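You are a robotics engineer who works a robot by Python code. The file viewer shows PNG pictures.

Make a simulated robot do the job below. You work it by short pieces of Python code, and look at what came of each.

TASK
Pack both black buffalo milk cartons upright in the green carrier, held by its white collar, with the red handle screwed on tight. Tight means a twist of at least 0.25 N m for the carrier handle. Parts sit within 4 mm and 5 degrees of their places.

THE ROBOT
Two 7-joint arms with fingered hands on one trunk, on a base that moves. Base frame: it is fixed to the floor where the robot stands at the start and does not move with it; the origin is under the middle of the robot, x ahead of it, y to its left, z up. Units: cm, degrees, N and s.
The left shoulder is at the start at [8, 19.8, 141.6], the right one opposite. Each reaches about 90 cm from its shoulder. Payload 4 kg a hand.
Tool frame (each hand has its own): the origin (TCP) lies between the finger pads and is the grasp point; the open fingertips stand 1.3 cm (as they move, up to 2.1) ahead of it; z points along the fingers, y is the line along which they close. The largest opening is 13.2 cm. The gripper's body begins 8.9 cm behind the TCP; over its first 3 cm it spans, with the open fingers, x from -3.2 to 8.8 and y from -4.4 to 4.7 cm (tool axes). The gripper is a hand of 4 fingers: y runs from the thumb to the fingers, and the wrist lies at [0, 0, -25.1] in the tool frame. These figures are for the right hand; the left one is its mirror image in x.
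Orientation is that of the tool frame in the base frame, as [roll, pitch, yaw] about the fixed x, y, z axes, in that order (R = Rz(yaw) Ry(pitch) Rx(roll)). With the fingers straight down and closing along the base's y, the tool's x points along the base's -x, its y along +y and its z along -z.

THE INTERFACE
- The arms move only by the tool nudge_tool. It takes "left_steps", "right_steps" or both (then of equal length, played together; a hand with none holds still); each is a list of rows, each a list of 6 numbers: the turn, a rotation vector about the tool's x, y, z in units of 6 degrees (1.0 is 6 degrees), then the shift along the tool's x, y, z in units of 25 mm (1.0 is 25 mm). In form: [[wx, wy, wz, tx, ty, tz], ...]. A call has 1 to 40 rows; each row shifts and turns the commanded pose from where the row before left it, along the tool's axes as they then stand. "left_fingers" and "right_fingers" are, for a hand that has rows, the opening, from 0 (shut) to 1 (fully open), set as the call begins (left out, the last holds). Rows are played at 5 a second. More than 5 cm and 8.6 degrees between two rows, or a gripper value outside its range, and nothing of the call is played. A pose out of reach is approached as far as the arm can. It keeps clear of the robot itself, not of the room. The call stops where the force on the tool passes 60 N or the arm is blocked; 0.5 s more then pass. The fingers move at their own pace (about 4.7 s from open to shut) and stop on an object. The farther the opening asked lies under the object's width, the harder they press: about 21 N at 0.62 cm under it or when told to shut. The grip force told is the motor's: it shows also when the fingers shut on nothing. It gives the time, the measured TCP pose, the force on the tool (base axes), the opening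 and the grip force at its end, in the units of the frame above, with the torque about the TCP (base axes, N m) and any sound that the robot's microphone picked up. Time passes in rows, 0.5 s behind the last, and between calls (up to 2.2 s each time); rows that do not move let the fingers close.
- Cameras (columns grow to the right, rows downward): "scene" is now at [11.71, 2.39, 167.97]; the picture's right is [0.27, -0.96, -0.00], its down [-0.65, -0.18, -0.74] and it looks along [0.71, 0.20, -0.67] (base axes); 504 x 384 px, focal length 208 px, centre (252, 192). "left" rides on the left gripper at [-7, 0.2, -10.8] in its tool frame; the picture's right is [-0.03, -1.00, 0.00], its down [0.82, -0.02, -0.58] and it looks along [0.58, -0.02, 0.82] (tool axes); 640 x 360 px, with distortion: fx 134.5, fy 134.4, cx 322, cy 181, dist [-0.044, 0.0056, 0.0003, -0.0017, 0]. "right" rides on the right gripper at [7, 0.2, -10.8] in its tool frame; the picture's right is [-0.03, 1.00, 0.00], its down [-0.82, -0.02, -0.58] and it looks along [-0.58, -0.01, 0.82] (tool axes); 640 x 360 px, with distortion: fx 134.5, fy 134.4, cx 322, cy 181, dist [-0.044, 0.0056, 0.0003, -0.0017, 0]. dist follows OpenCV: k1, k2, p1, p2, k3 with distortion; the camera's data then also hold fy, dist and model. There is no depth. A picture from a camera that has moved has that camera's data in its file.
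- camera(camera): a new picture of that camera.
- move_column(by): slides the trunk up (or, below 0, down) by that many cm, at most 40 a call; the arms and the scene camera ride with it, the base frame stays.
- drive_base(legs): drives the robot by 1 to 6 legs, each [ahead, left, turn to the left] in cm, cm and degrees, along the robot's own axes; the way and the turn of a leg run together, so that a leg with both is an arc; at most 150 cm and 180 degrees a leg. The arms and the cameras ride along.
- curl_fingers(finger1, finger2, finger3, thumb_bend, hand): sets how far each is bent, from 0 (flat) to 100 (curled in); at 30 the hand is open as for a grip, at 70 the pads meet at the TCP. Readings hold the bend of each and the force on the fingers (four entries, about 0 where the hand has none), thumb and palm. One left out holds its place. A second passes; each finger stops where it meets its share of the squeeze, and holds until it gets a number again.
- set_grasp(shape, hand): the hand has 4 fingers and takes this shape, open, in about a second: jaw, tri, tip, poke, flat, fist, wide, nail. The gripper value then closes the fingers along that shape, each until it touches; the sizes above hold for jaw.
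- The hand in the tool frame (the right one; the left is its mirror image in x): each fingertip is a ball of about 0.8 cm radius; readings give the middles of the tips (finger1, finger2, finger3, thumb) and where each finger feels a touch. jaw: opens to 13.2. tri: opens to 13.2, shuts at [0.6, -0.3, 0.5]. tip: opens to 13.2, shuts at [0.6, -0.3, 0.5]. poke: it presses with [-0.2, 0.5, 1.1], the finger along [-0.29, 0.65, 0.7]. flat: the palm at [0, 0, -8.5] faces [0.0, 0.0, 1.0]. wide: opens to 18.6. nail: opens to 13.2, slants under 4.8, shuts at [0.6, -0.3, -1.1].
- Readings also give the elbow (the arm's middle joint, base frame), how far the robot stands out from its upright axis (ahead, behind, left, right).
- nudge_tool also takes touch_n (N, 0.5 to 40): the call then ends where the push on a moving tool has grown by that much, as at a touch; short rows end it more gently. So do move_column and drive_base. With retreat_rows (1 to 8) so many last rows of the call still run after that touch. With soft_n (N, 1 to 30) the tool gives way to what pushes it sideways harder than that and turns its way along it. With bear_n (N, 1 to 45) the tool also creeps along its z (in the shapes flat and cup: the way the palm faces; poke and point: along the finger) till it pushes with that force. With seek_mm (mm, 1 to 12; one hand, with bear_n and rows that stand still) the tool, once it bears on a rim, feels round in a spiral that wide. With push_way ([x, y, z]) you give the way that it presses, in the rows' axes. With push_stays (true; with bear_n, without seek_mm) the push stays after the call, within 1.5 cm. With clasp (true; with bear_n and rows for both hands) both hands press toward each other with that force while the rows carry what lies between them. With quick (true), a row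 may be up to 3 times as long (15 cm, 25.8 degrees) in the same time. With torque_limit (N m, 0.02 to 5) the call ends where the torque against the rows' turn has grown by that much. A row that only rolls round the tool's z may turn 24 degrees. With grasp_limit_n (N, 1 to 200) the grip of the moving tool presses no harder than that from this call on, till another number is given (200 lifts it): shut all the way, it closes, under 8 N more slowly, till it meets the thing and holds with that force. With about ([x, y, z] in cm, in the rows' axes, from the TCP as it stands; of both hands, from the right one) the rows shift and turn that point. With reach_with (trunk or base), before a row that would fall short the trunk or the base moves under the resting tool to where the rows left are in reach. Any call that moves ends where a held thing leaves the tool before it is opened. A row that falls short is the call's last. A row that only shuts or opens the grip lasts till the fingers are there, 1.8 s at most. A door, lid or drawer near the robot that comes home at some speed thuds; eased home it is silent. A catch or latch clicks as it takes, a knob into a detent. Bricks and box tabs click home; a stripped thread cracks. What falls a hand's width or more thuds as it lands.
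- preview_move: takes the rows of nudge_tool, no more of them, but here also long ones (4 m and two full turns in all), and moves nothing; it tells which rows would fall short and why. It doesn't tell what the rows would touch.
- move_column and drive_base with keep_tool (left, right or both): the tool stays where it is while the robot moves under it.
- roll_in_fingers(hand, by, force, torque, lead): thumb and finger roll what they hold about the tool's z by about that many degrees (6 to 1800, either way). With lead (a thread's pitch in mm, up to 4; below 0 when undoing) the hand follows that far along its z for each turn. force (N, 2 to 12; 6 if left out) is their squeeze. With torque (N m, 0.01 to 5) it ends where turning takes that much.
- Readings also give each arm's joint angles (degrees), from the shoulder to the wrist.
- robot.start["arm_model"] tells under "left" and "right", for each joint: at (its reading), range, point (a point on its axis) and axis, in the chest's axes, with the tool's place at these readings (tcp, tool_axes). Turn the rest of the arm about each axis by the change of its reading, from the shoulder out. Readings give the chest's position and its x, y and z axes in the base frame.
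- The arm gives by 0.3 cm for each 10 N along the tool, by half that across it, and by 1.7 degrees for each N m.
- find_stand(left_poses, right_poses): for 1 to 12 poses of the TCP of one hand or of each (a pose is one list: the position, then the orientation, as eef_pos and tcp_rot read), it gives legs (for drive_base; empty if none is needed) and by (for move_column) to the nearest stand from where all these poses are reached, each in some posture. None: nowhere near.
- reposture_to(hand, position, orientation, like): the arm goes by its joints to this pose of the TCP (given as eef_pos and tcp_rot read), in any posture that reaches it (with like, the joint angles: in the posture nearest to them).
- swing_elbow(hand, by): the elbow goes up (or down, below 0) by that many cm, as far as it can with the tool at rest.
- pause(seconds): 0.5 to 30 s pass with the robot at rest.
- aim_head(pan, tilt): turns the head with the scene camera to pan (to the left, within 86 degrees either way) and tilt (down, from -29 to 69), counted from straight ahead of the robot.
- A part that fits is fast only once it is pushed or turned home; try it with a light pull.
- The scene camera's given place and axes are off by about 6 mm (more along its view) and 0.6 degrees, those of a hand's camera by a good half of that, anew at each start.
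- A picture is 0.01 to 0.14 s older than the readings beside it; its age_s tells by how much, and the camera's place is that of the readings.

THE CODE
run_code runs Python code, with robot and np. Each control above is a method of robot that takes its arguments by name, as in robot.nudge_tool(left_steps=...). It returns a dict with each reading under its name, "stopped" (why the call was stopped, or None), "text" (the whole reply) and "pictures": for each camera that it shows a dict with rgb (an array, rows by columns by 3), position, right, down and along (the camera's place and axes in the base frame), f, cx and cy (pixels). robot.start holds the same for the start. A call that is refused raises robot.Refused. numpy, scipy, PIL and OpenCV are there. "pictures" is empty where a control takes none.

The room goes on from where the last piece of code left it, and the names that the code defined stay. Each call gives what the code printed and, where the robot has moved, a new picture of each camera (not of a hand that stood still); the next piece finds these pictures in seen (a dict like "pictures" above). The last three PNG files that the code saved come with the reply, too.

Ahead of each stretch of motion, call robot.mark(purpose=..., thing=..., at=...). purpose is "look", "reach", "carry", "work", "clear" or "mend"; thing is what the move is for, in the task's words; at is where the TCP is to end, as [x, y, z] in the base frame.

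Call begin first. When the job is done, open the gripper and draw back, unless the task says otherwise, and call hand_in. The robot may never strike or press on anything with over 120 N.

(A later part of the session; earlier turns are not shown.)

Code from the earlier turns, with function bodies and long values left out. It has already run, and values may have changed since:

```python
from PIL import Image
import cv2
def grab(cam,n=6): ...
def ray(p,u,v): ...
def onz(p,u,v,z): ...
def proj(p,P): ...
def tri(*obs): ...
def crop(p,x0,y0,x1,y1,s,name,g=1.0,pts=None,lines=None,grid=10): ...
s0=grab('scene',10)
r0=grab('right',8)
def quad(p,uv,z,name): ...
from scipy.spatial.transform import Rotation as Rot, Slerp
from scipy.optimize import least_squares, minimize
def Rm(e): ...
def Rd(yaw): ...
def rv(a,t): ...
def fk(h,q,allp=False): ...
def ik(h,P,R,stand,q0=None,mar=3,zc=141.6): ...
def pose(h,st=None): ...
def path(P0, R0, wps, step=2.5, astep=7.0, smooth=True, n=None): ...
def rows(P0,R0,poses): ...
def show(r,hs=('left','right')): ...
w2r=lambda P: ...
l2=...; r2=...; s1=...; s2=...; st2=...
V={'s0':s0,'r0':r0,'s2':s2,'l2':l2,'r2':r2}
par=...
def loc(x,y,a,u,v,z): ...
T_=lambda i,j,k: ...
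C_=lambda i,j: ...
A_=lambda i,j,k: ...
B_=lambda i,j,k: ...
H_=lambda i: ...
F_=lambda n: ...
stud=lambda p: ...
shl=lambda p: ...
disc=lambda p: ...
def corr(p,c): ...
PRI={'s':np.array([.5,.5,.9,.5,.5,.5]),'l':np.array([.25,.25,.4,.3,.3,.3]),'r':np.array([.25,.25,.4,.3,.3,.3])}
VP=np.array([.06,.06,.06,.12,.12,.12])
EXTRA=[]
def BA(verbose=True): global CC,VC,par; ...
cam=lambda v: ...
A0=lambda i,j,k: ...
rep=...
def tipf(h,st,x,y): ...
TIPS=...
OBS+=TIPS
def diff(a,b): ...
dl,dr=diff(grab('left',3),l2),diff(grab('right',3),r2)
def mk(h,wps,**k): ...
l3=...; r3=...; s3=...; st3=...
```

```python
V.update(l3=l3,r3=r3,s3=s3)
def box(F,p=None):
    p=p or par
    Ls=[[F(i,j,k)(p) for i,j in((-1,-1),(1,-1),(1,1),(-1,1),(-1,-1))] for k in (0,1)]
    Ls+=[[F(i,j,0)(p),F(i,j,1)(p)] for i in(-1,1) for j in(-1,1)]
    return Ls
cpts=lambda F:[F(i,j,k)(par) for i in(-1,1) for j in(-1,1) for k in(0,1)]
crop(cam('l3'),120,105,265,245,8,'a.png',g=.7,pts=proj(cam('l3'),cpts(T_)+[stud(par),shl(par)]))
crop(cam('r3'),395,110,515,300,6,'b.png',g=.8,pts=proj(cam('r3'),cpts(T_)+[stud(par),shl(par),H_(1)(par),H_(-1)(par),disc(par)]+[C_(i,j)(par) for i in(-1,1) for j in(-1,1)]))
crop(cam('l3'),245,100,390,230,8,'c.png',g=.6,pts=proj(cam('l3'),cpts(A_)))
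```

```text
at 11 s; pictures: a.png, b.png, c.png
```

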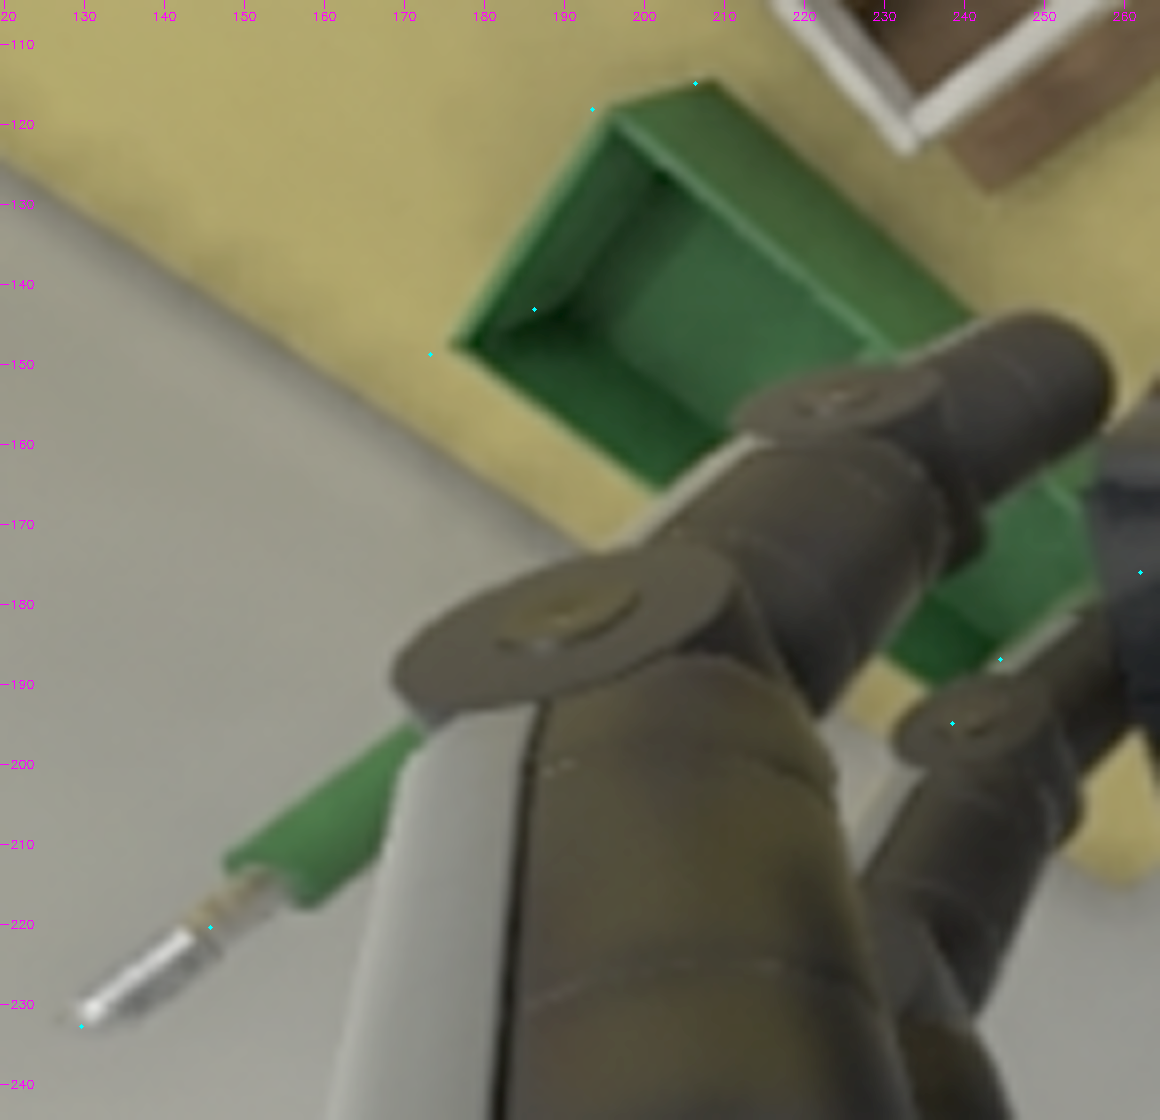

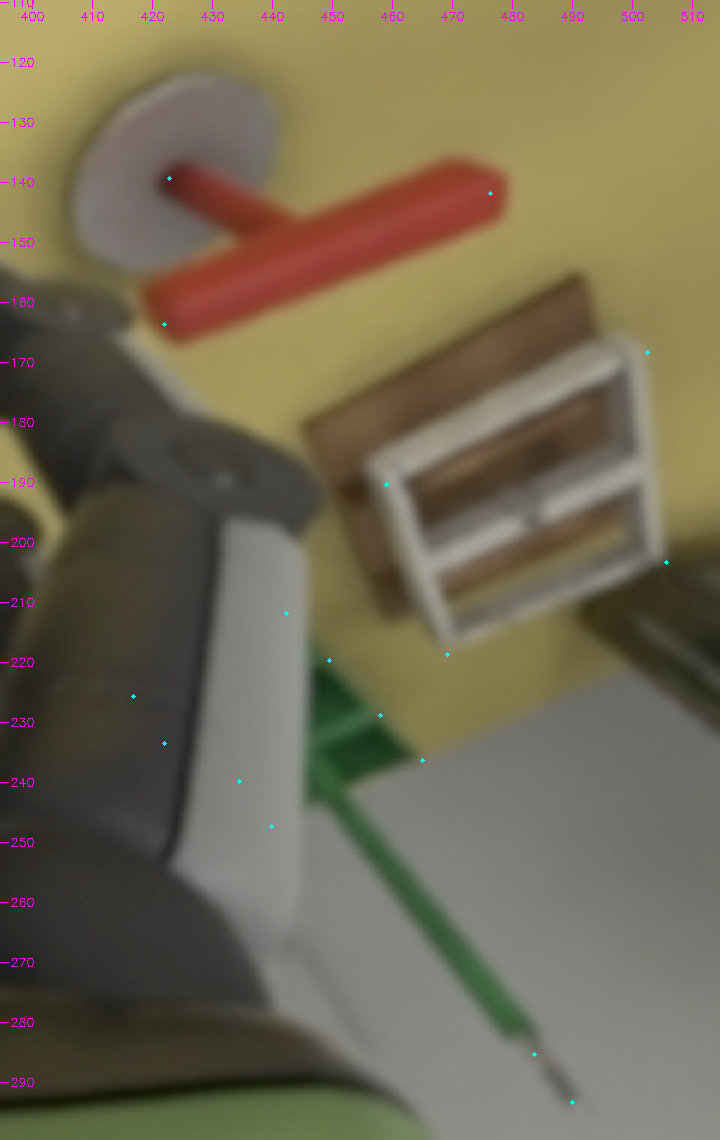

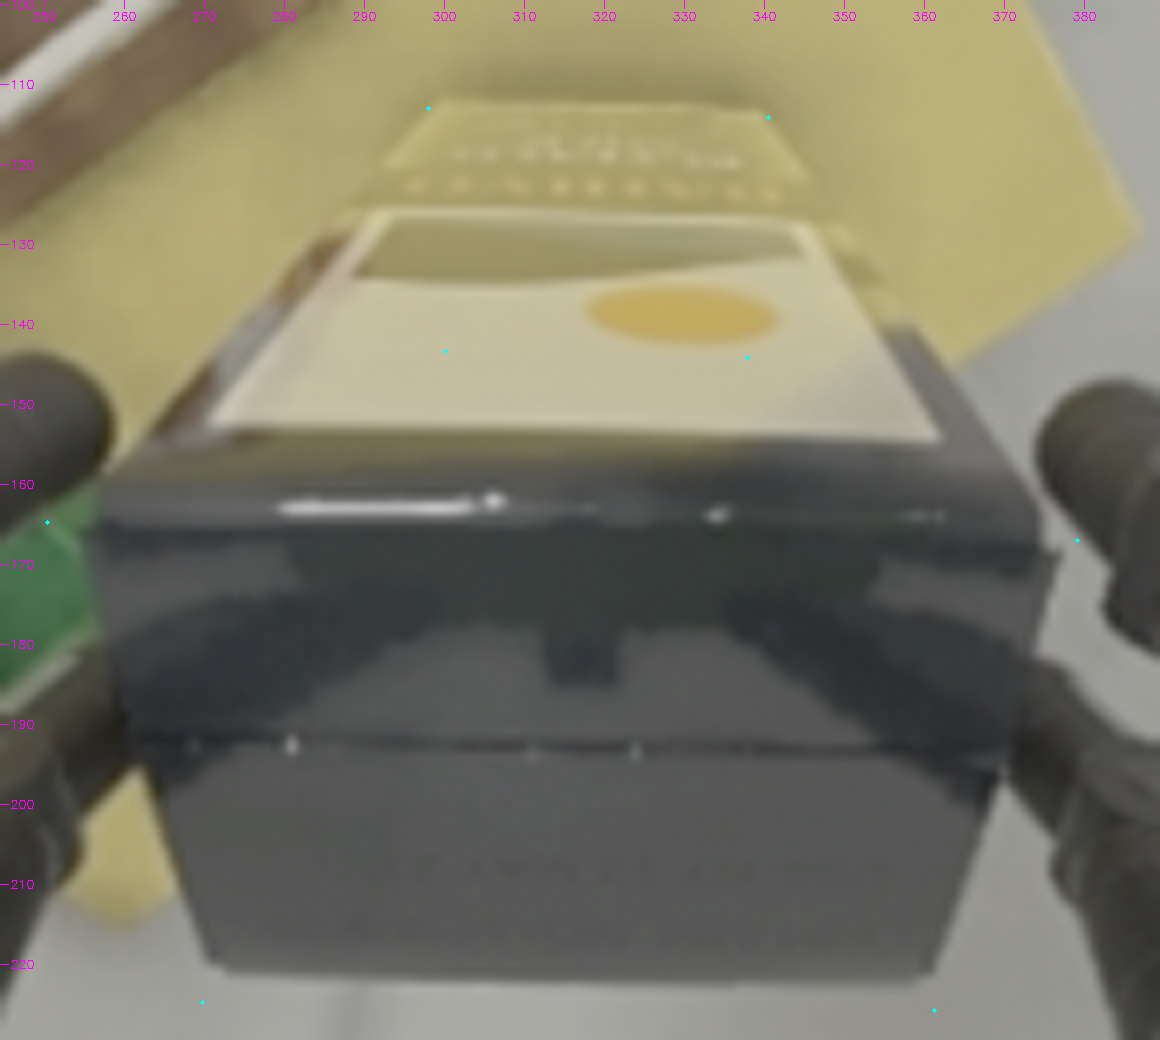

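```python
crop(cam('r3'),250,100,395,230,8,'a.png',g=.6)
crop(cam('l3'),130,0,295,135,7,'b.png',g=.8)
crop(cam('s3'),245,236,300,291,18,'c.png',g=.6,grid=5)
```

```text
at 11 s; pictures: a.png, b.png, c.png
```

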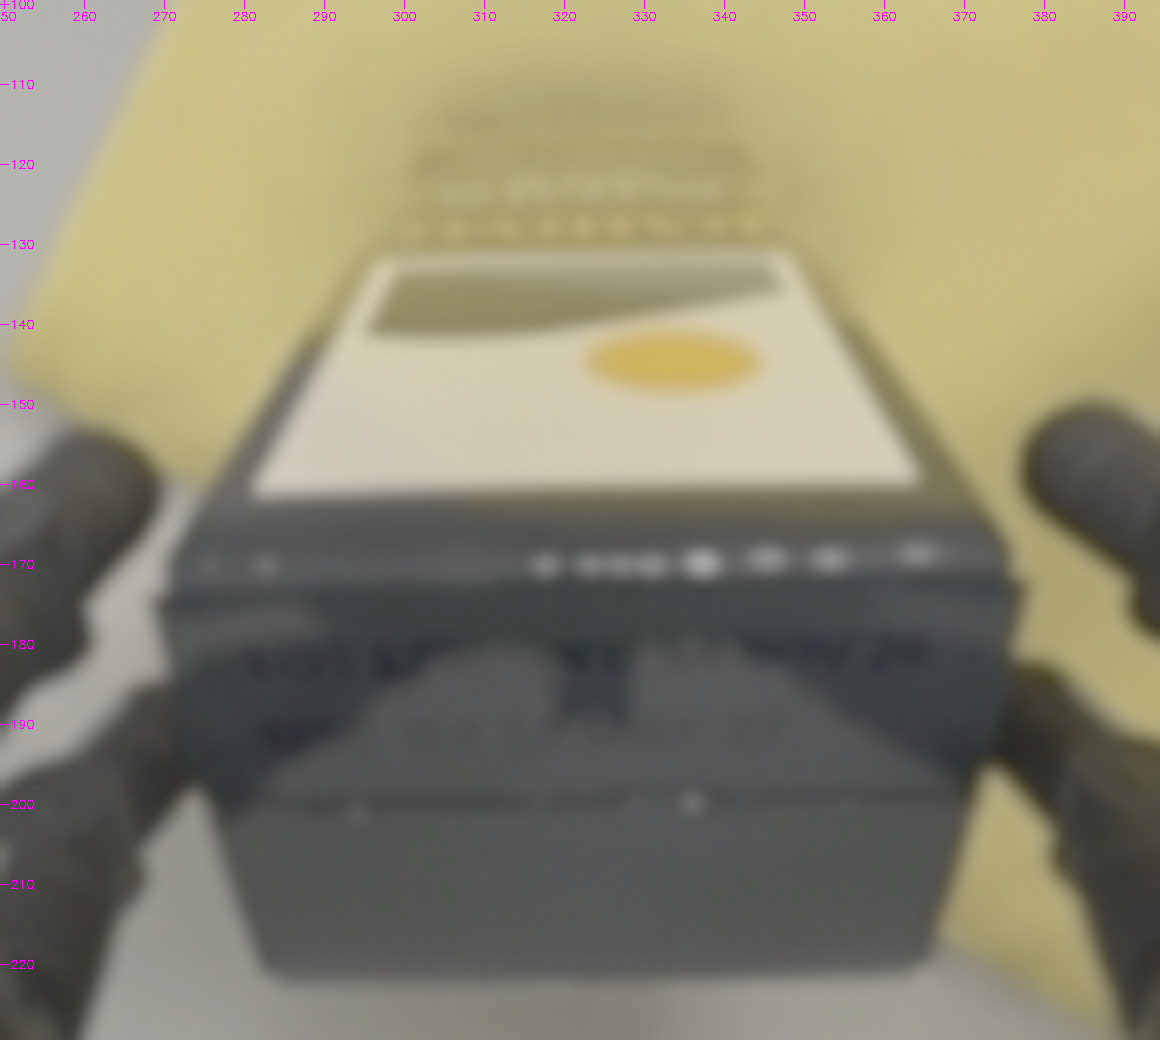

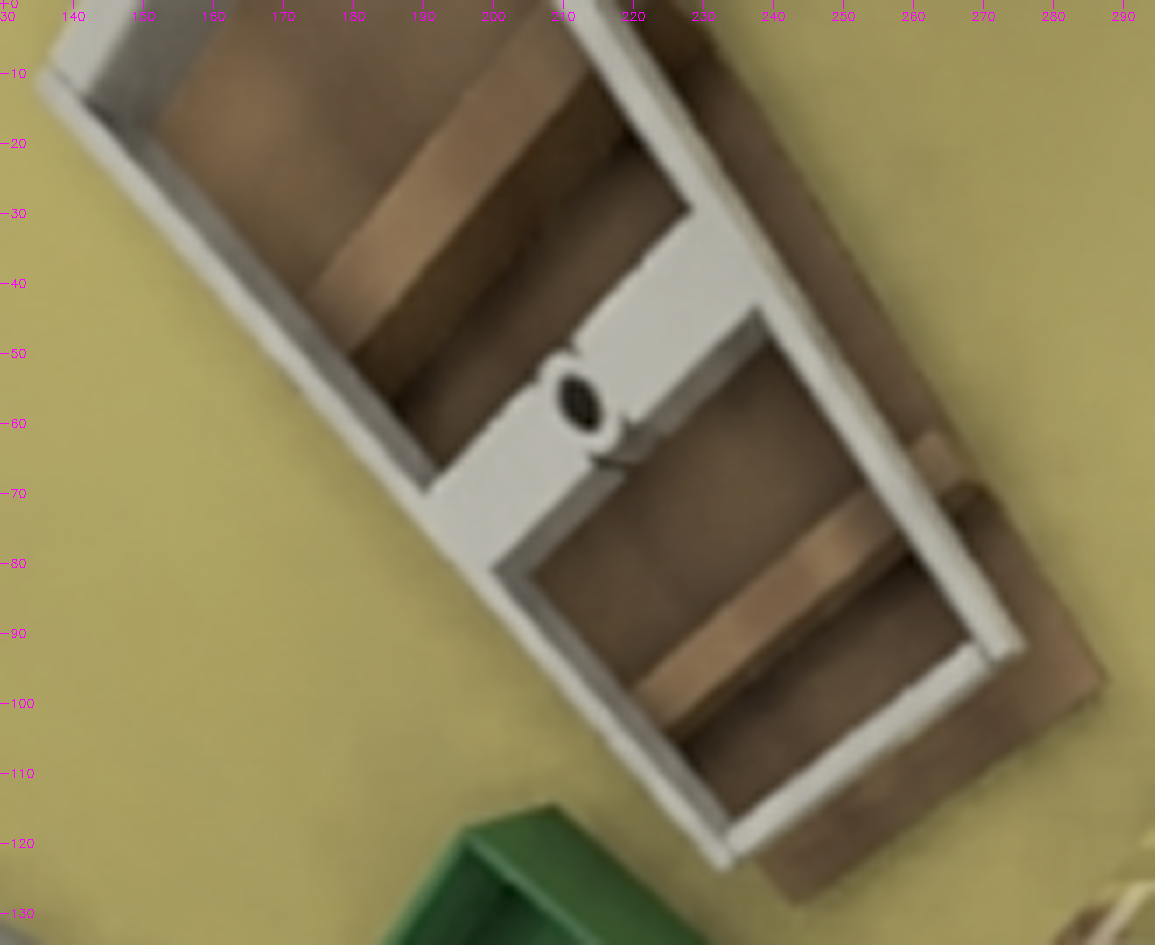

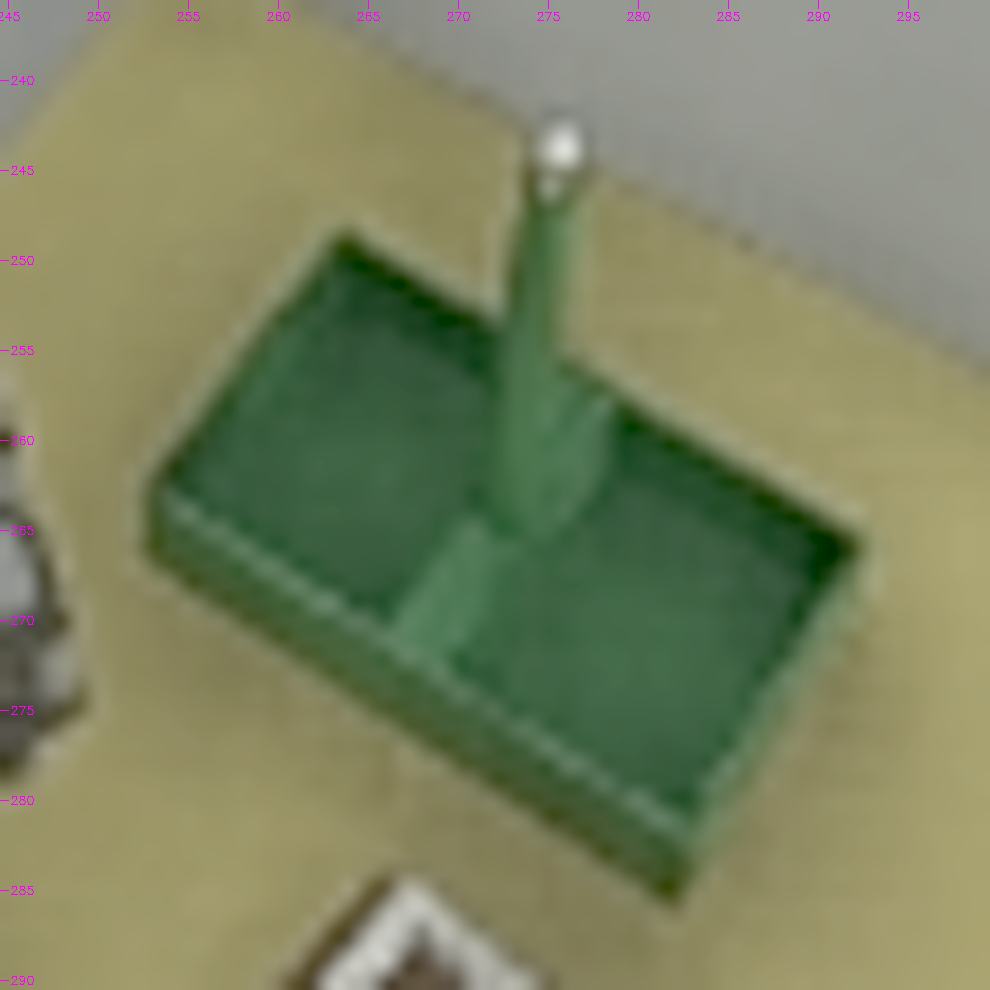

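```python
par.update(lw=3.3,l0=10.,l1=18.5,ciw=4.1,cb=.8,cil=7.0,tiw=4.1,tb=.8)
LB=lambda n,i,k:(lambda p:loc(p[n+'x'],p[n+'y'],p[n+'a'],i*p['lw'],-p['kb'],p['zt']+p['l%d'%k]))
CI=lambda i,j,key:(lambda p:loc(p['cx'],p['cy'],p['ca'],i*p['ciw'],j*p[key],p['cz']))
TI=lambda i,j:(lambda p:loc(p['tx'],p['ty'],p['ta'],i*p['tiw'],j*p['tb'],p['zt']+p['th']))
OBS=[o for o in OBS if not(o[0] in('l2','r2') and (o[2],o[3]) in[(315.8,147.5),(388,147.5),(287,179.3),(347,179.3)])]
OBS+=[('l2',LB('a',1,0),321.8,125.6,.4),('l2',LB('a',-1,0),360.7,125.8,.4),('l2',LB('a',1,1),322.3,142.4,.4),('l2',LB('a',-1,1),378.3,142.5,.4),
('l3',LB('a',1,0),291.3,125.4,.4),('l3',LB('a',-1,0),345.5,127.2,.4),('l3',LB('a',1,1),270.3,152.7,.4),('l3',LB('a',-1,1),362.3,154.8,.4),
('r2',LB('b',1,0),300.3,150.3,.4),('r2',LB('b',-1,0),335.8,150.2,.4),('r2',LB('b',1,1),292.8,174.2,.4),('r2',LB('b',-1,1),341.3,174.2,.4),
('r3',LB('b',1,0),296,131.6,.4),('r3',LB('b',-1,0),348.3,130.6,.4),('r3',LB('b',1,1),280.3,161.7,.4),('r3',LB('b',-1,1),365.3,160,.4),
('l3',A_(1,1,1),270.6,220.9,.7),('l3',A_(-1,1,1),361,222.7,.7),('l3',A_(1,-1,0),298.3,111.7,.8),('l3',A_(-1,-1,0),340.5,113.2,.8),
('r3',B_(1,1,1),282.4,222.5,.7),('r3',B_(-1,1,1),365.8,221,.7),
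('l3',T_(-1,-1,1),195.5,118,.4),('l3',T_(-1,-1,0),208.7,114.3,.5),('l3',T_(1,-1,1),175.2,147.8,.4),('l3',stud,129.7,232,.8),('l3',shl,153,214.3,.6),
('l3',C_(1,-1),134,11.3,.7),('l3',C_(1,1),232.6,124.2,.4),('l3',C_(-1,1),273.3,93,.6),('l3',C_(0,0),212.3,57,.3),
('l3',CI(-1,-1,'cb'),228.5,29.5,.4),('l3',CI(-1,1,'cb'),237.8,43.2,.4),('l3',CI(1,-1,'cb'),190.3,70.2,.4),('l3',CI(1,1,'cb'),199.6,80.6,.4),('l3',CI(-1,1,'cil'),269,90.5,.5),('l3',CI(1,-1,'cil'),141.7,14.2,.8),
('l2',CI(-1,-1,'cb'),271.6,54.5,.4),('l2',CI(-1,1,'cb'),277.8,64.3,.4),('l2',CI(1,-1,'cb'),238.7,84.2,.4),('l2',CI(1,1,'cb'),245.3,92.4,.4),('l2',CI(-1,1,'cil'),298.5,98.7,.5),('l2',CI(1,-1,'cil'),210.6,46.5,.6),('l2',CI(-1,-1,'cil'),244.4,9.5,.6),
('l2',TI(-1,1),267,149,.4),('l2',TI(-1,-1),261.5,144.3,.5),
('l3',F_(2),387.8,128.5,1.5),('l3',F_(1),259.5,216,1.5),('r3',F_(3),249,146,1.5),
('r3',stud,490.3,293.5,1),('r3',shl,481,281,1),('r3',C_(1,1),469.3,217.3,.8),('r3',C_(-1,1),506,202.3,.8),('r3',C_(-1,-1),501.3,167,1),('r3',disc,423.5,139,1),('r3',H_(1),422.3,163.5,1),('r3',H_(-1),477,141.3,1),
('s3',T_(-1,-1,1),283,282.6,.5),('s3',T_(1,-1,1),293,265.7,.5),('s3',T_(1,1,1),263.6,248.2,.5),('s3',T_(-1,-1,0),282.2,286.2,.5),('s3',T_(-1,1,0),252.4,266.5,.5),('s3',T_(-1,1,1),252.4,262.8,.5)]
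VP=np.array([.1,.1,.1,.15,.15,.15])
BA()
for v in VC: print(v,VC[v])
for h,v,st in (('left','l2',st2),('left','l3',st3),('right','r2',st2),('right','r3',st3)):
    P,R=pose(h,st);p=V[v];print(v,R.T@(p['position']-P),(R.T@p['along']).round(4).tolist(),(R.T@p['right']).round(4).tolist())
```

```text
zt=83.71(0.17)  tx=84.13(0.13)  ty=29.22(0.09)  ta=-4.21(0.28)  tw=4.37(0.04)  tl=7.28(0.04)  th=3.16(0.11)  ph=16.95(0.12)  sh=19.42(0.13)  cx=69.31(0.09)  cy=20.74(0.08)  ca=-11.99(0.22)  cw=4.62(0.04)  cl=7.56(0.04)  cz=86.91(0.14)  ax=65.39(0.07)  ay=38.28(0.09)  aa=-42.66(0.28)  bx=81.49(0.10)  by=-22.60(0.08)  ba=-53.52(0.28)  ka=3.89(0.04)  kb=2.86(0.05)  kh=19.85(0.16)  hx=70.21(0.11)  hy=-4.61(0.10)  ha=-26.49(1.09)  hl=4.32(0.08)  hz=91.17(0.15)  dz=84.12(0.21)  f1x=96.32(0.48)  f1y=45.33(0.36)  f2x=55.08(0.21)  f2y=47.02(0.27)  f3x=92.88(0.33)  f3y=-33.84(0.24)  a0x=71.51(0.26)  a0y=39.01(0.22)  a0a=-43.91(2.25)  lw=3.25(0.04)  l0=10.38(0.21)  l1=18.54(0.17)  ciw=4.06(0.03)  cb=0.77(0.02)  cil=6.99(0.04)  tiw=4.07(0.10)  tb=0.77(0.07)
{'s': array([-0.42, -0.03, -0.1 , -0.16, -0.11, -0.35]), 'l': array([ 0.37, -0.02,  0.76,  0.02,  0.25, -0.06]), 'r': array([-0.12, -0.39, -0.1 , -0.13, -0.  ,  0.25])}
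rms 0.4975049884103623
s0 [-0.01  0.   -0.   -0.03 -0.   -0.03]
r0 [-0.01  0.    0.01  0.01 -0.03  0.01]
s2 [-0.01 -0.01 -0.    0.03 -0.01  0.02]
l2 [ 0.01 -0.1   0.18 -0.02  0.09  0.07]
r2 [-0.   -0.06  0.03  0.04  0.02 -0.01]
l3 [ 0.04  0.1  -0.11  0.02 -0.03 -0.09]
r3 [-0.01  0.01 -0.05 -0.09  0.01  0.06]
s3 [ 0.    0.    0.   -0.02 -0.   -0.01]
l2 [ -7.04   0.13 -10.81] [0.578, -0.0113, 0.8159] [-0.0239, -0.9998, 0.0031]
l3 [ -7.06   0.2  -10.7 ] [0.5768, -0.0143, 0.8168] [-0.0242, -0.9997, -0.0004]
r2 [  7.02   0.15 -10.74] [-0.5795, -0.0143, 0.8149] [-0.0253, 0.9996, -0.0005]
r3 [  7.07   0.08 -10.8 ] [-0.5776, -0.0139, 0.8161] [-0.0228, 0.9998, 0.0007]
at 11 s; pictures: none, as the robot has not moved
```

```python
Z=[0.]*6
robot.mark(purpose='reach',thing='black buffalo milk cartons',at=[65.4,38.3,100.8])
last=robot.nudge_tool(left_steps=[Z],right_steps=[Z],left_fingers=0,right_fingers=0);show(last)
print(last['left_fingertips'],last['right_fingertips'])
l4=grab('left');r4=grab('right');st4=last
```

```text
t 12.8 stopped: None
left [65.35, 38.24, 100.79] [-180.0, 0.2, 47.2] F [1.2, -0.6, 0.4] M [-0.01, 0.0, 0.03] w 7.33 gf 21.4 ff [19.0, 18.8, 18.6, 0.0, 18.0, 0.0] q [0.0, -39.1, 77.8, 72.9, 58.6, -145.8, 0.9]
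right [81.38, -22.54, 100.78] [-180.0, 0.1, -143.3] F [-0.5, 0.3, 0.3] M [0.0, 0.05, -0.05] w 7.35 gf 21.7 ff [19.0, 18.7, 18.5, 0.0, 18.5, 0.0] q [36.3, -18.6, 71.0, 58.4, 123.6, 143.4, -24.7]
base [31.56, 8.99, 14.9] chest [31.44, 8.8, 141.89]
  > left_mean force: [0.16, -0.26, 0.14]
  > left_touch: [[-1.75, 4.0, 0.54], [1.8, 3.94, 0.52], [1.83, -4.01, 0.5], [-1.82, -4.06, 0.56]]
  > right_mean force: [-0.22, 0.31, -0.08]
  > right_touch: [[1.84, 4.02, 0.5], [-1.75, 3.96, 0.51], [-1.73, -4.07, 0.44], [1.8, -3.93, 0.55]]
  > left joints allow a turn about the tool's z of: [180.0, -180.0]
  > right joints allow a turn about the tool's z of: [210.0, -160.0]
[[-1.75, 4.4, 0.47], [1.82, 4.36, 0.48], [1.79, -4.55, 0.53], [-1.83, -4.48, 0.54]] [[1.77, 4.37, 0.53], [-1.81, 4.34, 0.49], [-1.73, -4.62, 0.41], [1.82, -4.48, 0.47]]
at 13 s; pictures: scene, right, left
```

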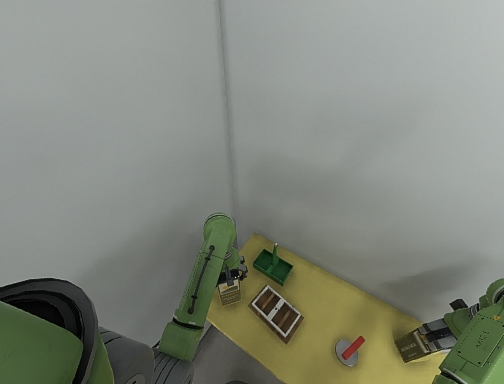

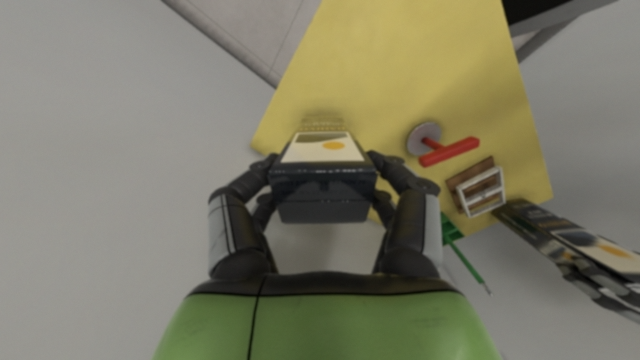

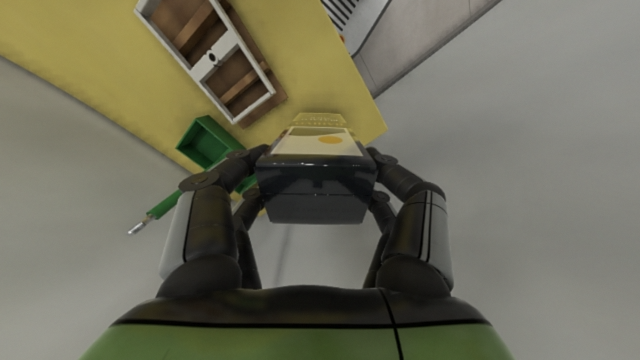

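```python
pl=loc(par['tx'],par['ty'],par['ta'],0,3.88+.25,105.1);print(pl)
ls=mk('left',[([65.5,38.25,104.6],Rd(47.2)),([75,37.6,105.8],Rd(72)),([82.5,35.8,105.8],Rd(85.8)),(pl,Rd(85.8))],n=17)
rs=mk('right',[([81.4,-22.5,104.6],Rd(-143.3)),([82.5,-14,105.8],Rd(-128)),([83.3,4,105.8],Rd(-100))],n=17)
pv=robot.preview_move(left_steps=ls,right_steps=rs)['text'];print(pv)
if 'every row is in reach' in pv:
    robot.mark(purpose='carry',thing='black buffalo milk cartons',at=pl.tolist())
    last=robot.nudge_tool(left_steps=ls,right_steps=rs);show(last)
    s5=grab('scene',10);l5=grab('left');r5=grab('right');st5=last
    V.update(l5=l5,r5=r5,s5=s5)
    crop(cam('l5'),250,35,390,230,6,'a.png',g=.6,pts=proj(cam('l5'),cpts(T_)+[stud(par),shl(par)]))
    crop(cam('s5'),235,215,345,325,9,'b.png',g=.6)
```

```text
[ 84.43  33.33 105.1 ]
every row is in reach
left fingertips at the last pose, as now bent (base frame): [[88.7, 31.4, 104.7], [89.0, 35.0, 104.7], [80.1, 35.6, 104.7], [79.8, 32.0, 104.7]]
right fingertips at the last pose, as now bent (base frame): [[78.6, 2.8, 105.4], [79.2, 6.4, 105.4], [88.0, 4.8, 105.4], [87.3, 1.3, 105.4]]
t 17.4 stopped: None
left [84.32, 33.35, 105.19] [179.8, 0.0, 85.7] F [-0.3, 0.1, -11.1] M [0.0, -0.01, 0.05] w 7.34 gf 20.8 ff [18.9, 18.5, 19.2, 0.0, 18.4, 0.0] q [-11.0, 8.6, 69.9, 28.0, 50.3, -134.9, 42.2]
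right [83.24, 3.74, 105.75] [180.0, -0.3, -100.0] F [0.0, -0.2, -10.4] M [0.01, -0.01, 0.01] w 7.35 gf 21.3 ff [18.8, 18.7, 18.7, 0.1, 18.7, 0.0] q [-2.3, -18.9, 82.9, 50.6, 115.9, 152.4, -36.9]
base [31.56, 8.99, 14.9] chest [31.79, 9.0, 141.9]
  > left_touch: [[-1.76, 4.02, 0.51], [1.87, 3.89, 0.55], [1.75, -4.1, 0.53], [-1.89, -4.08, 0.47]]
  > right_touch: [[1.81, 4.02, 0.54], [-1.76, 3.96, 0.48], [-1.82, -4.06, 0.5], [1.83, -3.99, 0.55]]
  > left joints allow a turn about the tool's z of: [230.0, -140.0]
  > right joints allow a turn about the tool's z of: [220.0, -140.0]
at 17 s; pictures: scene, right, left, a.png, b.png
```

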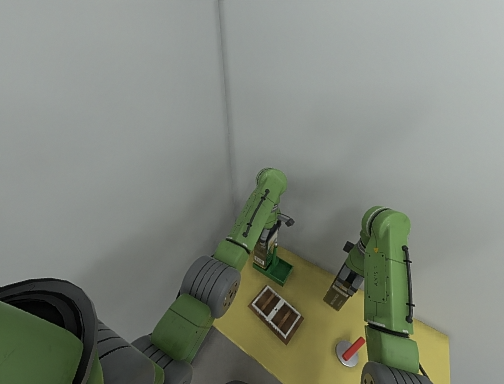

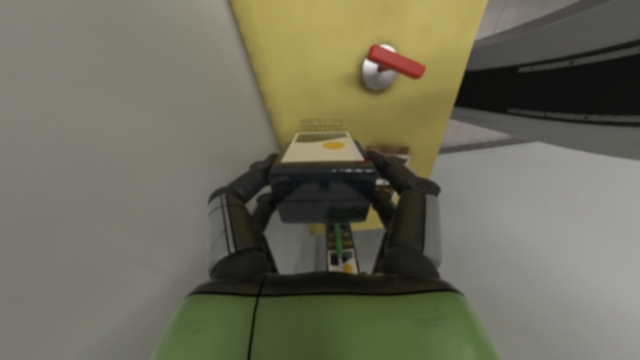

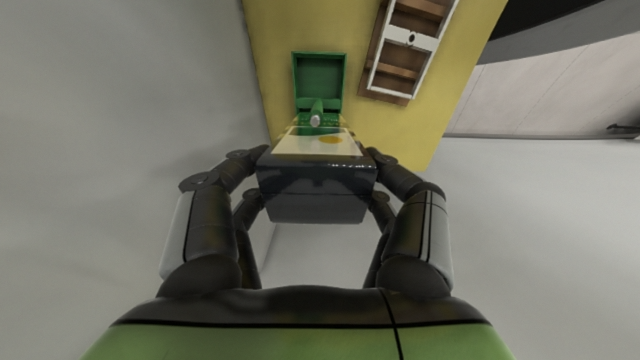

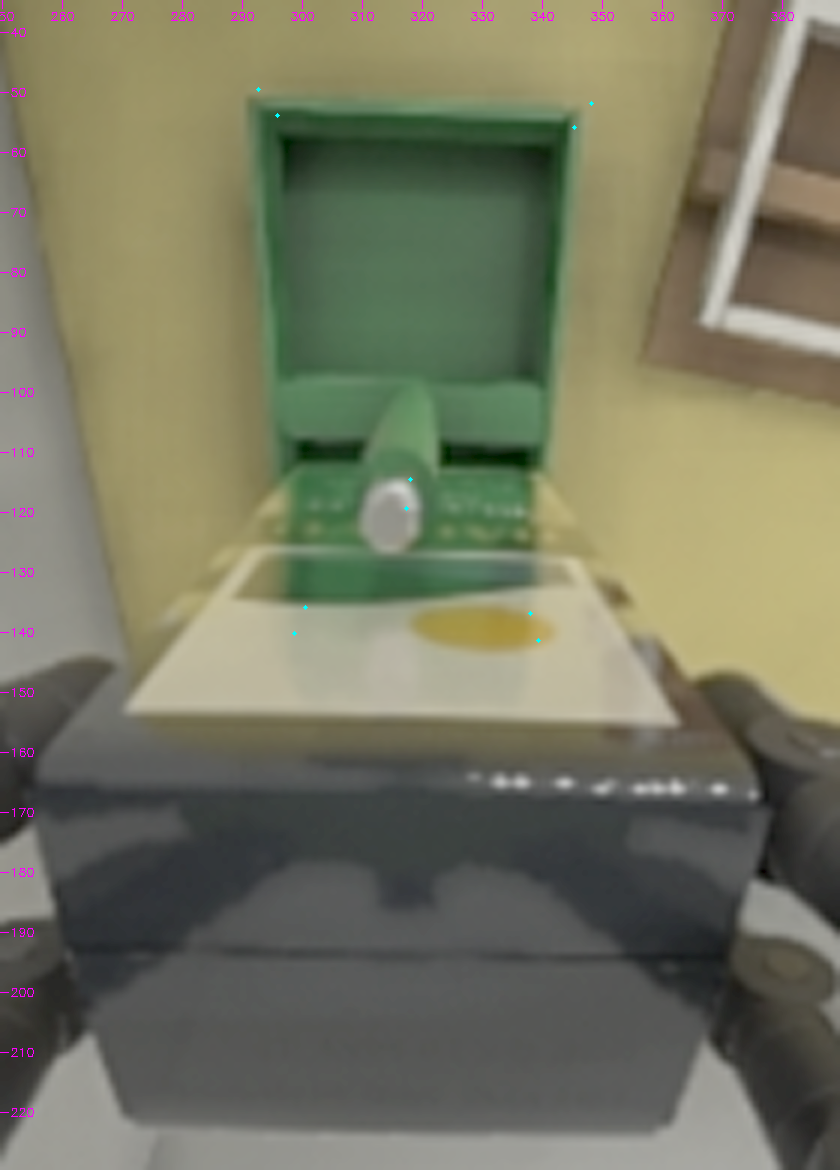

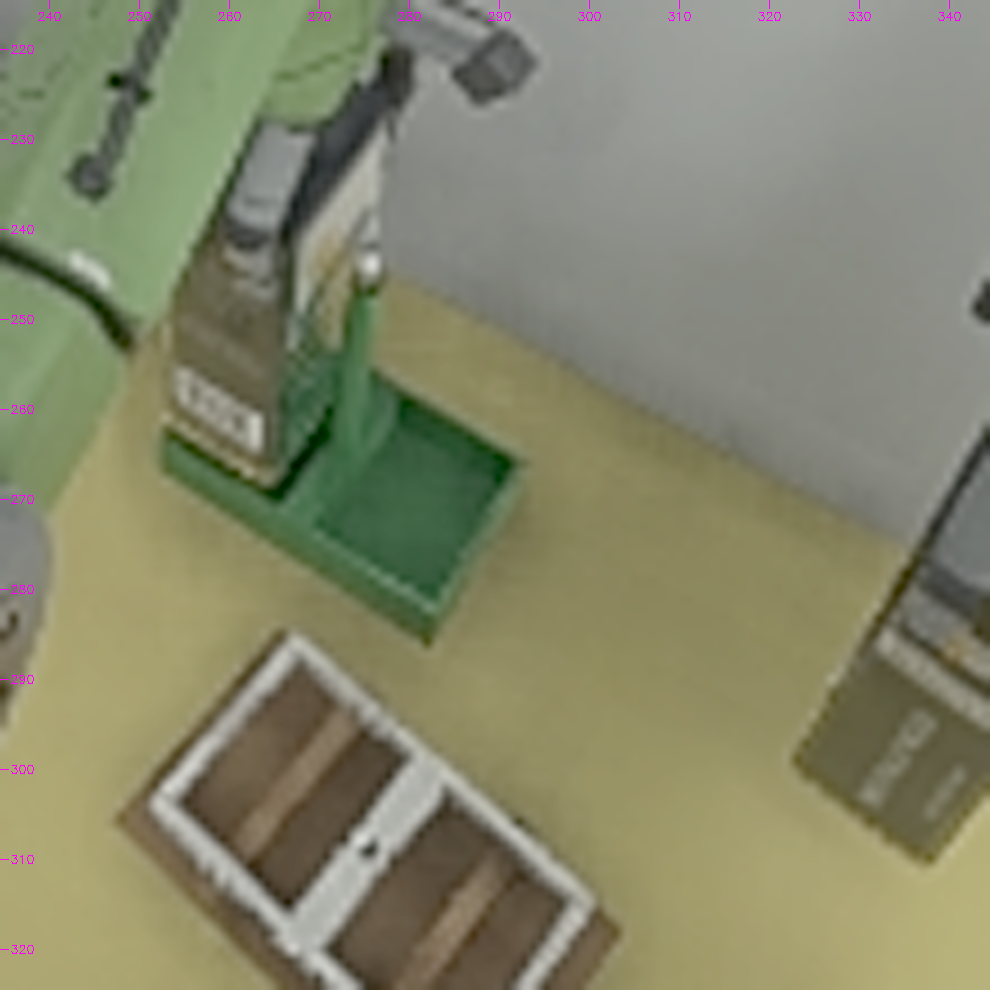

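```python
crop(cam('l5'),280,42,362,137,12,'a.png',g=.7,grid=5)
crop(cam('l5'),350,0,470,115,9,'b.png',g=.8)
crop(cam('r5'),350,30,440,105,12,'c.png',g=.8,pts=proj(cam('r5'),[H_(1)(par),H_(-1)(par),disc(par)]))
```

```text
at 17 s; pictures: a.png, b.png, c.png
```

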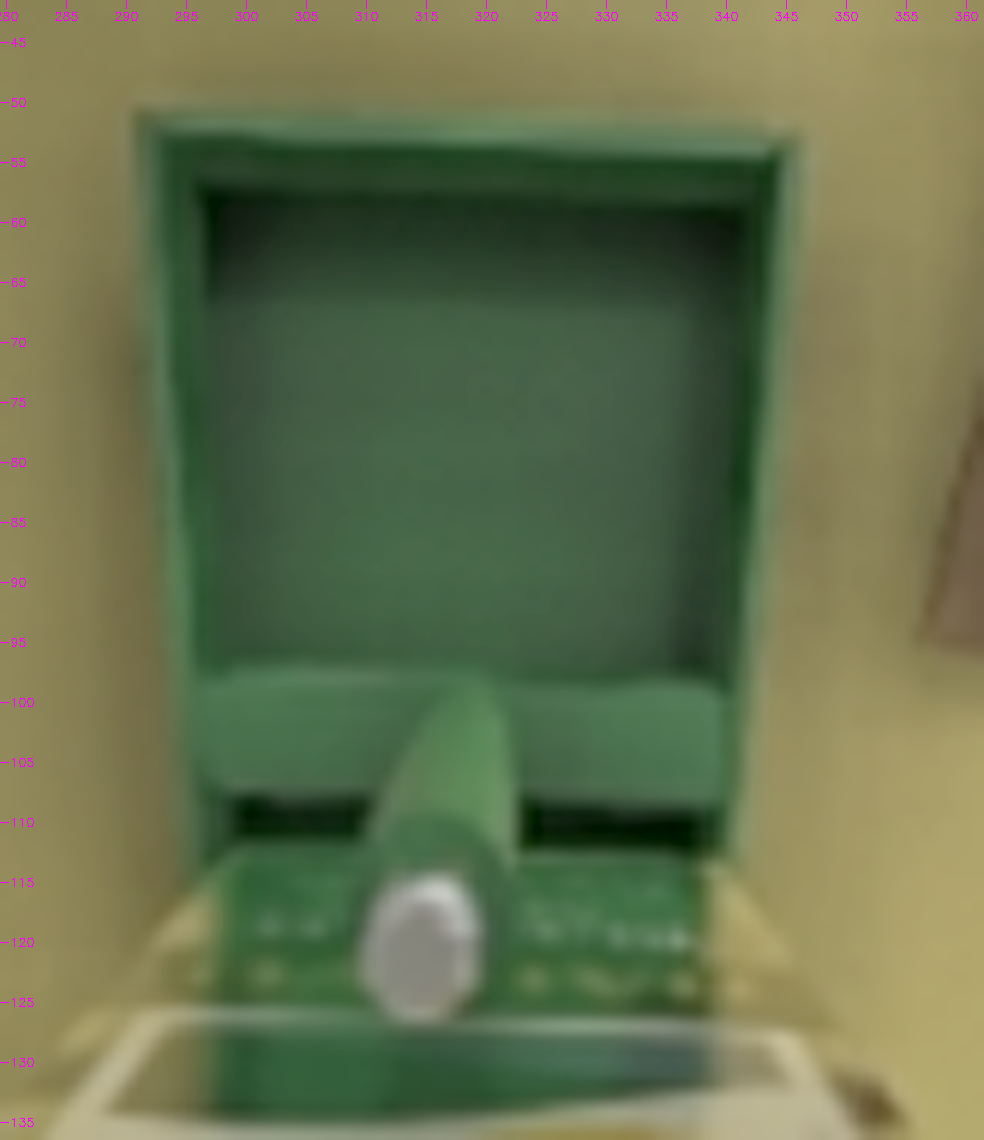

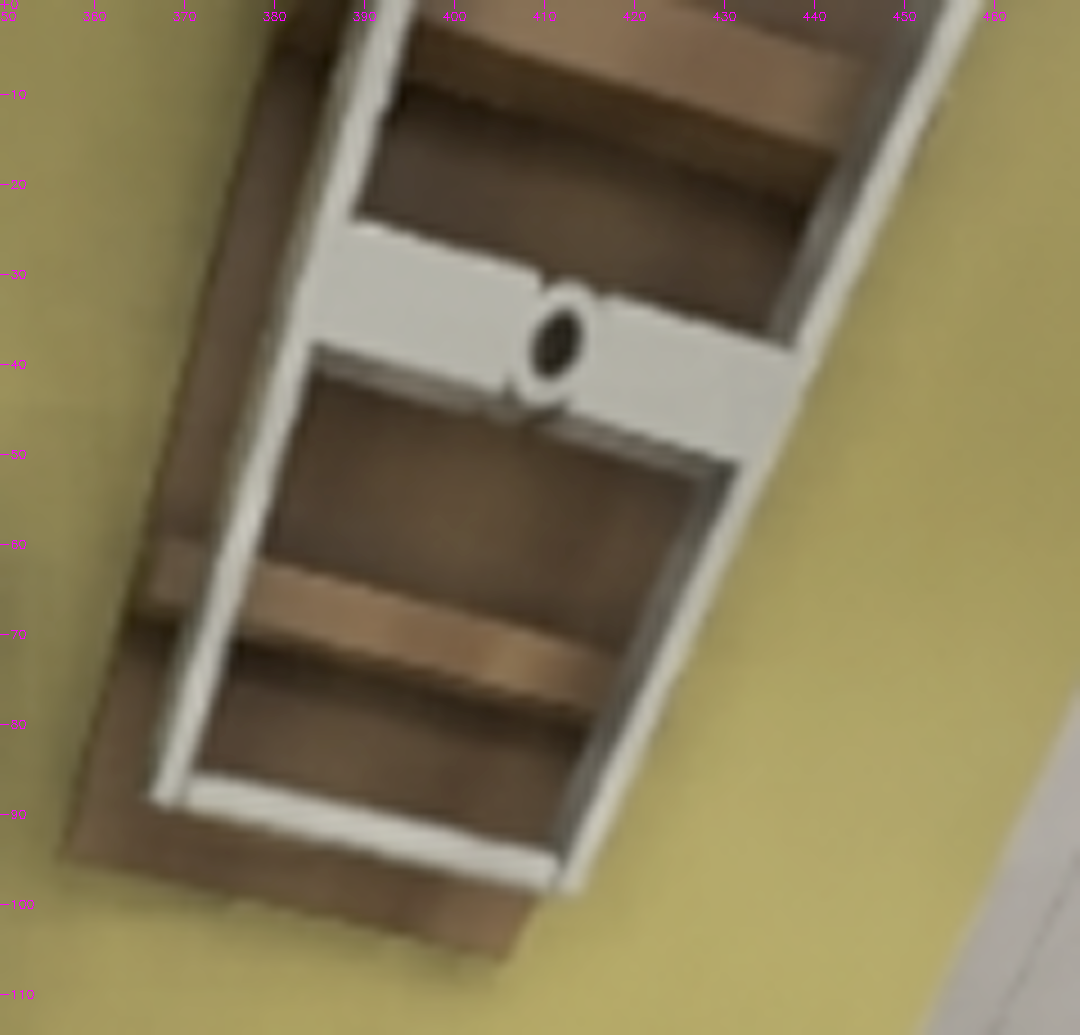

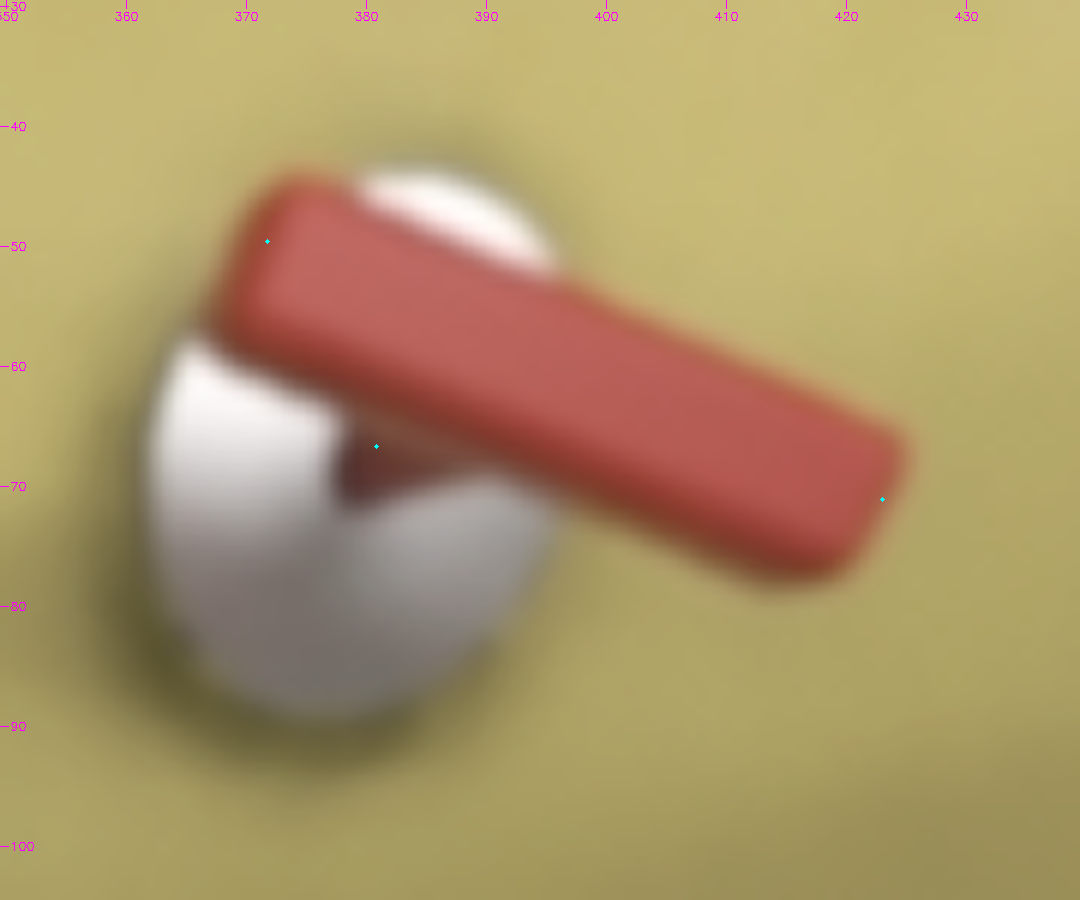

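```python
par.update(til=7.0,tf=.4)
TO=lambda i,j,k:(lambda p:loc(p['tx'],p['ty'],p['ta'],i*p['tiw'],j*p['til'],p['zt']+(p['th'] if k else p['tf'])))
OBS+=[('l5',T_(1,-1,1),290.6,50.3,.4),('l5',T_(-1,-1,1),346.6,52.6,.4),('l5',TO(1,-1,1),292.7,52.6,.4),('l5',TO(-1,-1,1),344.6,54.8,.4),('l5',TO(1,-1,0),296,57,.5),('l5',TO(-1,-1,0),342,58.9,.5),
('l5',TI(1,-1),296,96.7,.6),('l5',TI(-1,-1),340.6,98,.6),('l5',TI(1,1),296.8,107.6,.6),('l5',TI(-1,1),339.7,109,.6),
('l5',stud,314.2,121.6,.5),('l5',shl,316.2,116.2,.7),
('l5',C_(0,0),411.3,37.7,.3),('l5',C_(1,1),366.8,88.6,.6),('l5',C_(-1,1),414,99.3,.4),('l5',CI(1,-1,'cb'),388.6,23.4,.4),('l5',CI(-1,-1,'cb'),437.8,38.5,.4),('l5',CI(1,1,'cb'),384.2,37.3,.4),('l5',CI(-1,1,'cb'),431.8,51.3,.4),('l5',CI(1,1,'cil'),370.6,85.3,.4),('l5',CI(-1,1,'cil'),412.5,95.3,.5),
('r5',H_(1),372,50,.8),('r5',H_(-1),423,70.7,.8)]
BA()
print(VC['l5'])
c=cam('l5');P,R=pose('left');zb=par['zt']+P[2]-100.79
e1,e2=onz(c,298.3,111.6,zb),onz(c,340.3,112.8,zb)
def intray(Q):
    return Rm([0,0,-par['ta']])@(np.array(Q)-[par['tx'],par['ty'],par['zt']])
print(intray(e1),intray(e2),intray(P))
print('div',intray(onz(c,296.8,107.6,par['zt']+par['th'])),intray(onz(c,339.7,109,par['zt']+par['th'])))
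print('stud dia',np.linalg.norm(onz(c,309.4,121.6,par['zt']+par['sh'])-onz(c,319,121.6,par['zt']+par['sh'])),'hole',np.linalg.norm(onz(c,408.5,37,par['cz'])-onz(c,414.1,38.5,par['cz'])))
```

```text
zt=83.68(0.15)  tx=84.18(0.09)  ty=29.27(0.08)  ta=-4.18(0.22)  tw=4.39(0.03)  tl=7.29(0.04)  th=3.16(0.10)  ph=16.97(0.12)  sh=19.44(0.12)  cx=69.37(0.08)  cy=20.76(0.07)  ca=-11.93(0.20)  cw=4.64(0.03)  cl=7.59(0.03)  cz=86.80(0.12)  ax=65.39(0.07)  ay=38.34(0.08)  aa=-42.60(0.27)  bx=81.52(0.09)  by=-22.60(0.08)  ba=-53.51(0.28)  ka=3.90(0.04)  kb=2.85(0.05)  kh=19.87(0.14)  hx=70.24(0.09)  hy=-4.61(0.09)  ha=-26.17(0.68)  hl=4.30(0.06)  hz=91.14(0.14)  dz=84.08(0.21)  f1x=96.40(0.47)  f1y=45.43(0.36)  f2x=55.09(0.20)  f2y=47.06(0.26)  f3x=92.94(0.33)  f3y=-33.86(0.24)  a0x=71.53(0.26)  a0y=39.05(0.22)  a0a=-43.84(2.25)  lw=3.26(0.04)  l0=10.36(0.21)  l1=18.53(0.15)  ciw=4.09(0.02)  cb=0.77(0.01)  cil=7.03(0.04)  tiw=4.09(0.04)  tb=0.86(0.04)  til=7.01(0.05)  tf=-0.29(0.35)
{'s': array([-0.4 , -0.02, -0.15, -0.13, -0.14, -0.36]), 'l': array([ 0.44, -0.08,  0.79, -0.04,  0.28, -0.09]), 'r': array([-0.12, -0.4 , -0.09, -0.15, -0.04,  0.23])}
rms 0.5009690002841956
[ 0.09 -0.1   0.01  0.01  0.06  0.05]
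[3.59 1.39 4.4 ] [-4.09  1.36  4.4 ] [-0.16  4.08 21.51]
div [4.02 0.88 3.16] [-4.07  0.88  3.16]
stud dia 0.8079961261122446 hole 0.9431464070325971
at 17 s; pictures: none, as the robot has not moved
```

```python
P,R=pose('left');d=Rm([0,0,par['ta']])@np.array([.22,-.27,0])
ps=[(P+d+[0,0,-z],R) for z in (.4,.9,1.4,1.9,2.4,2.9,3.4,3.75,4.0,4.2,4.4,4.6)]
robot.mark(purpose='carry',thing='left black buffalo milk carton',at=(P+d+[0,0,-4.1]).tolist())
last=robot.nudge_tool(left_steps=rows(P,R,ps),touch_n=7);show(last)
l6=grab('left');s6=grab('scene');V.update(l6=l6,s6=s6);st6=last
crop(cam('l6'),270,25,372,140,9,'a.png',g=.7,grid=5)
```

```text
t 20.4 stopped: stopped in row 12 (left hand): the force on the tool changed by as much as was asked; the commanded pose now lies on the row's line, as far along as the tool got
left [84.67, 33.1, 101.19] [179.9, 0.1, 85.7] F [-0.3, 0.0, -7.2] M [-0.01, -0.02, 0.01] w 7.34 gf 21.5 ff [18.9, 18.7, 19.3, 0.0, 18.4, 0.0] q [-11.3, 9.2, 63.4, 29.7, 45.6, -127.8, 37.9]
right [83.27, 3.72, 105.77] [180.0, -0.3, -100.0] F [-1.1, 0.2, -11.0] M [-0.03, 0.01, 0.02] w 7.35 gf 20.8 ff [18.8, 18.7, 18.7, 0.1, 18.7, 0.1] q [-2.4, -18.8, 82.9, 50.4, 115.8, 152.4, -36.9]
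base [31.56, 8.99, 14.9] chest [31.79, 8.95, 141.89]
  > left_touch: [[-1.76, 3.98, 0.49], [1.81, 3.97, 0.51], [1.78, -4.15, 0.5], [-1.78, -4.02, 0.44]]
  > right_touch: [[1.77, 4.01, 0.54], [-1.87, 3.87, 0.47], [-1.82, -4.1, 0.54], [1.8, -3.97, 0.49]]
  > left joints allow a turn about the tool's z of: [230.0, -140.0]
  > stopped in row 12 (left hand): the force on the tool changed by as much as was asked; the commanded pose now lies on the row's line, as far along as the tool got
at 20 s; pictures: scene, left, a.png
```

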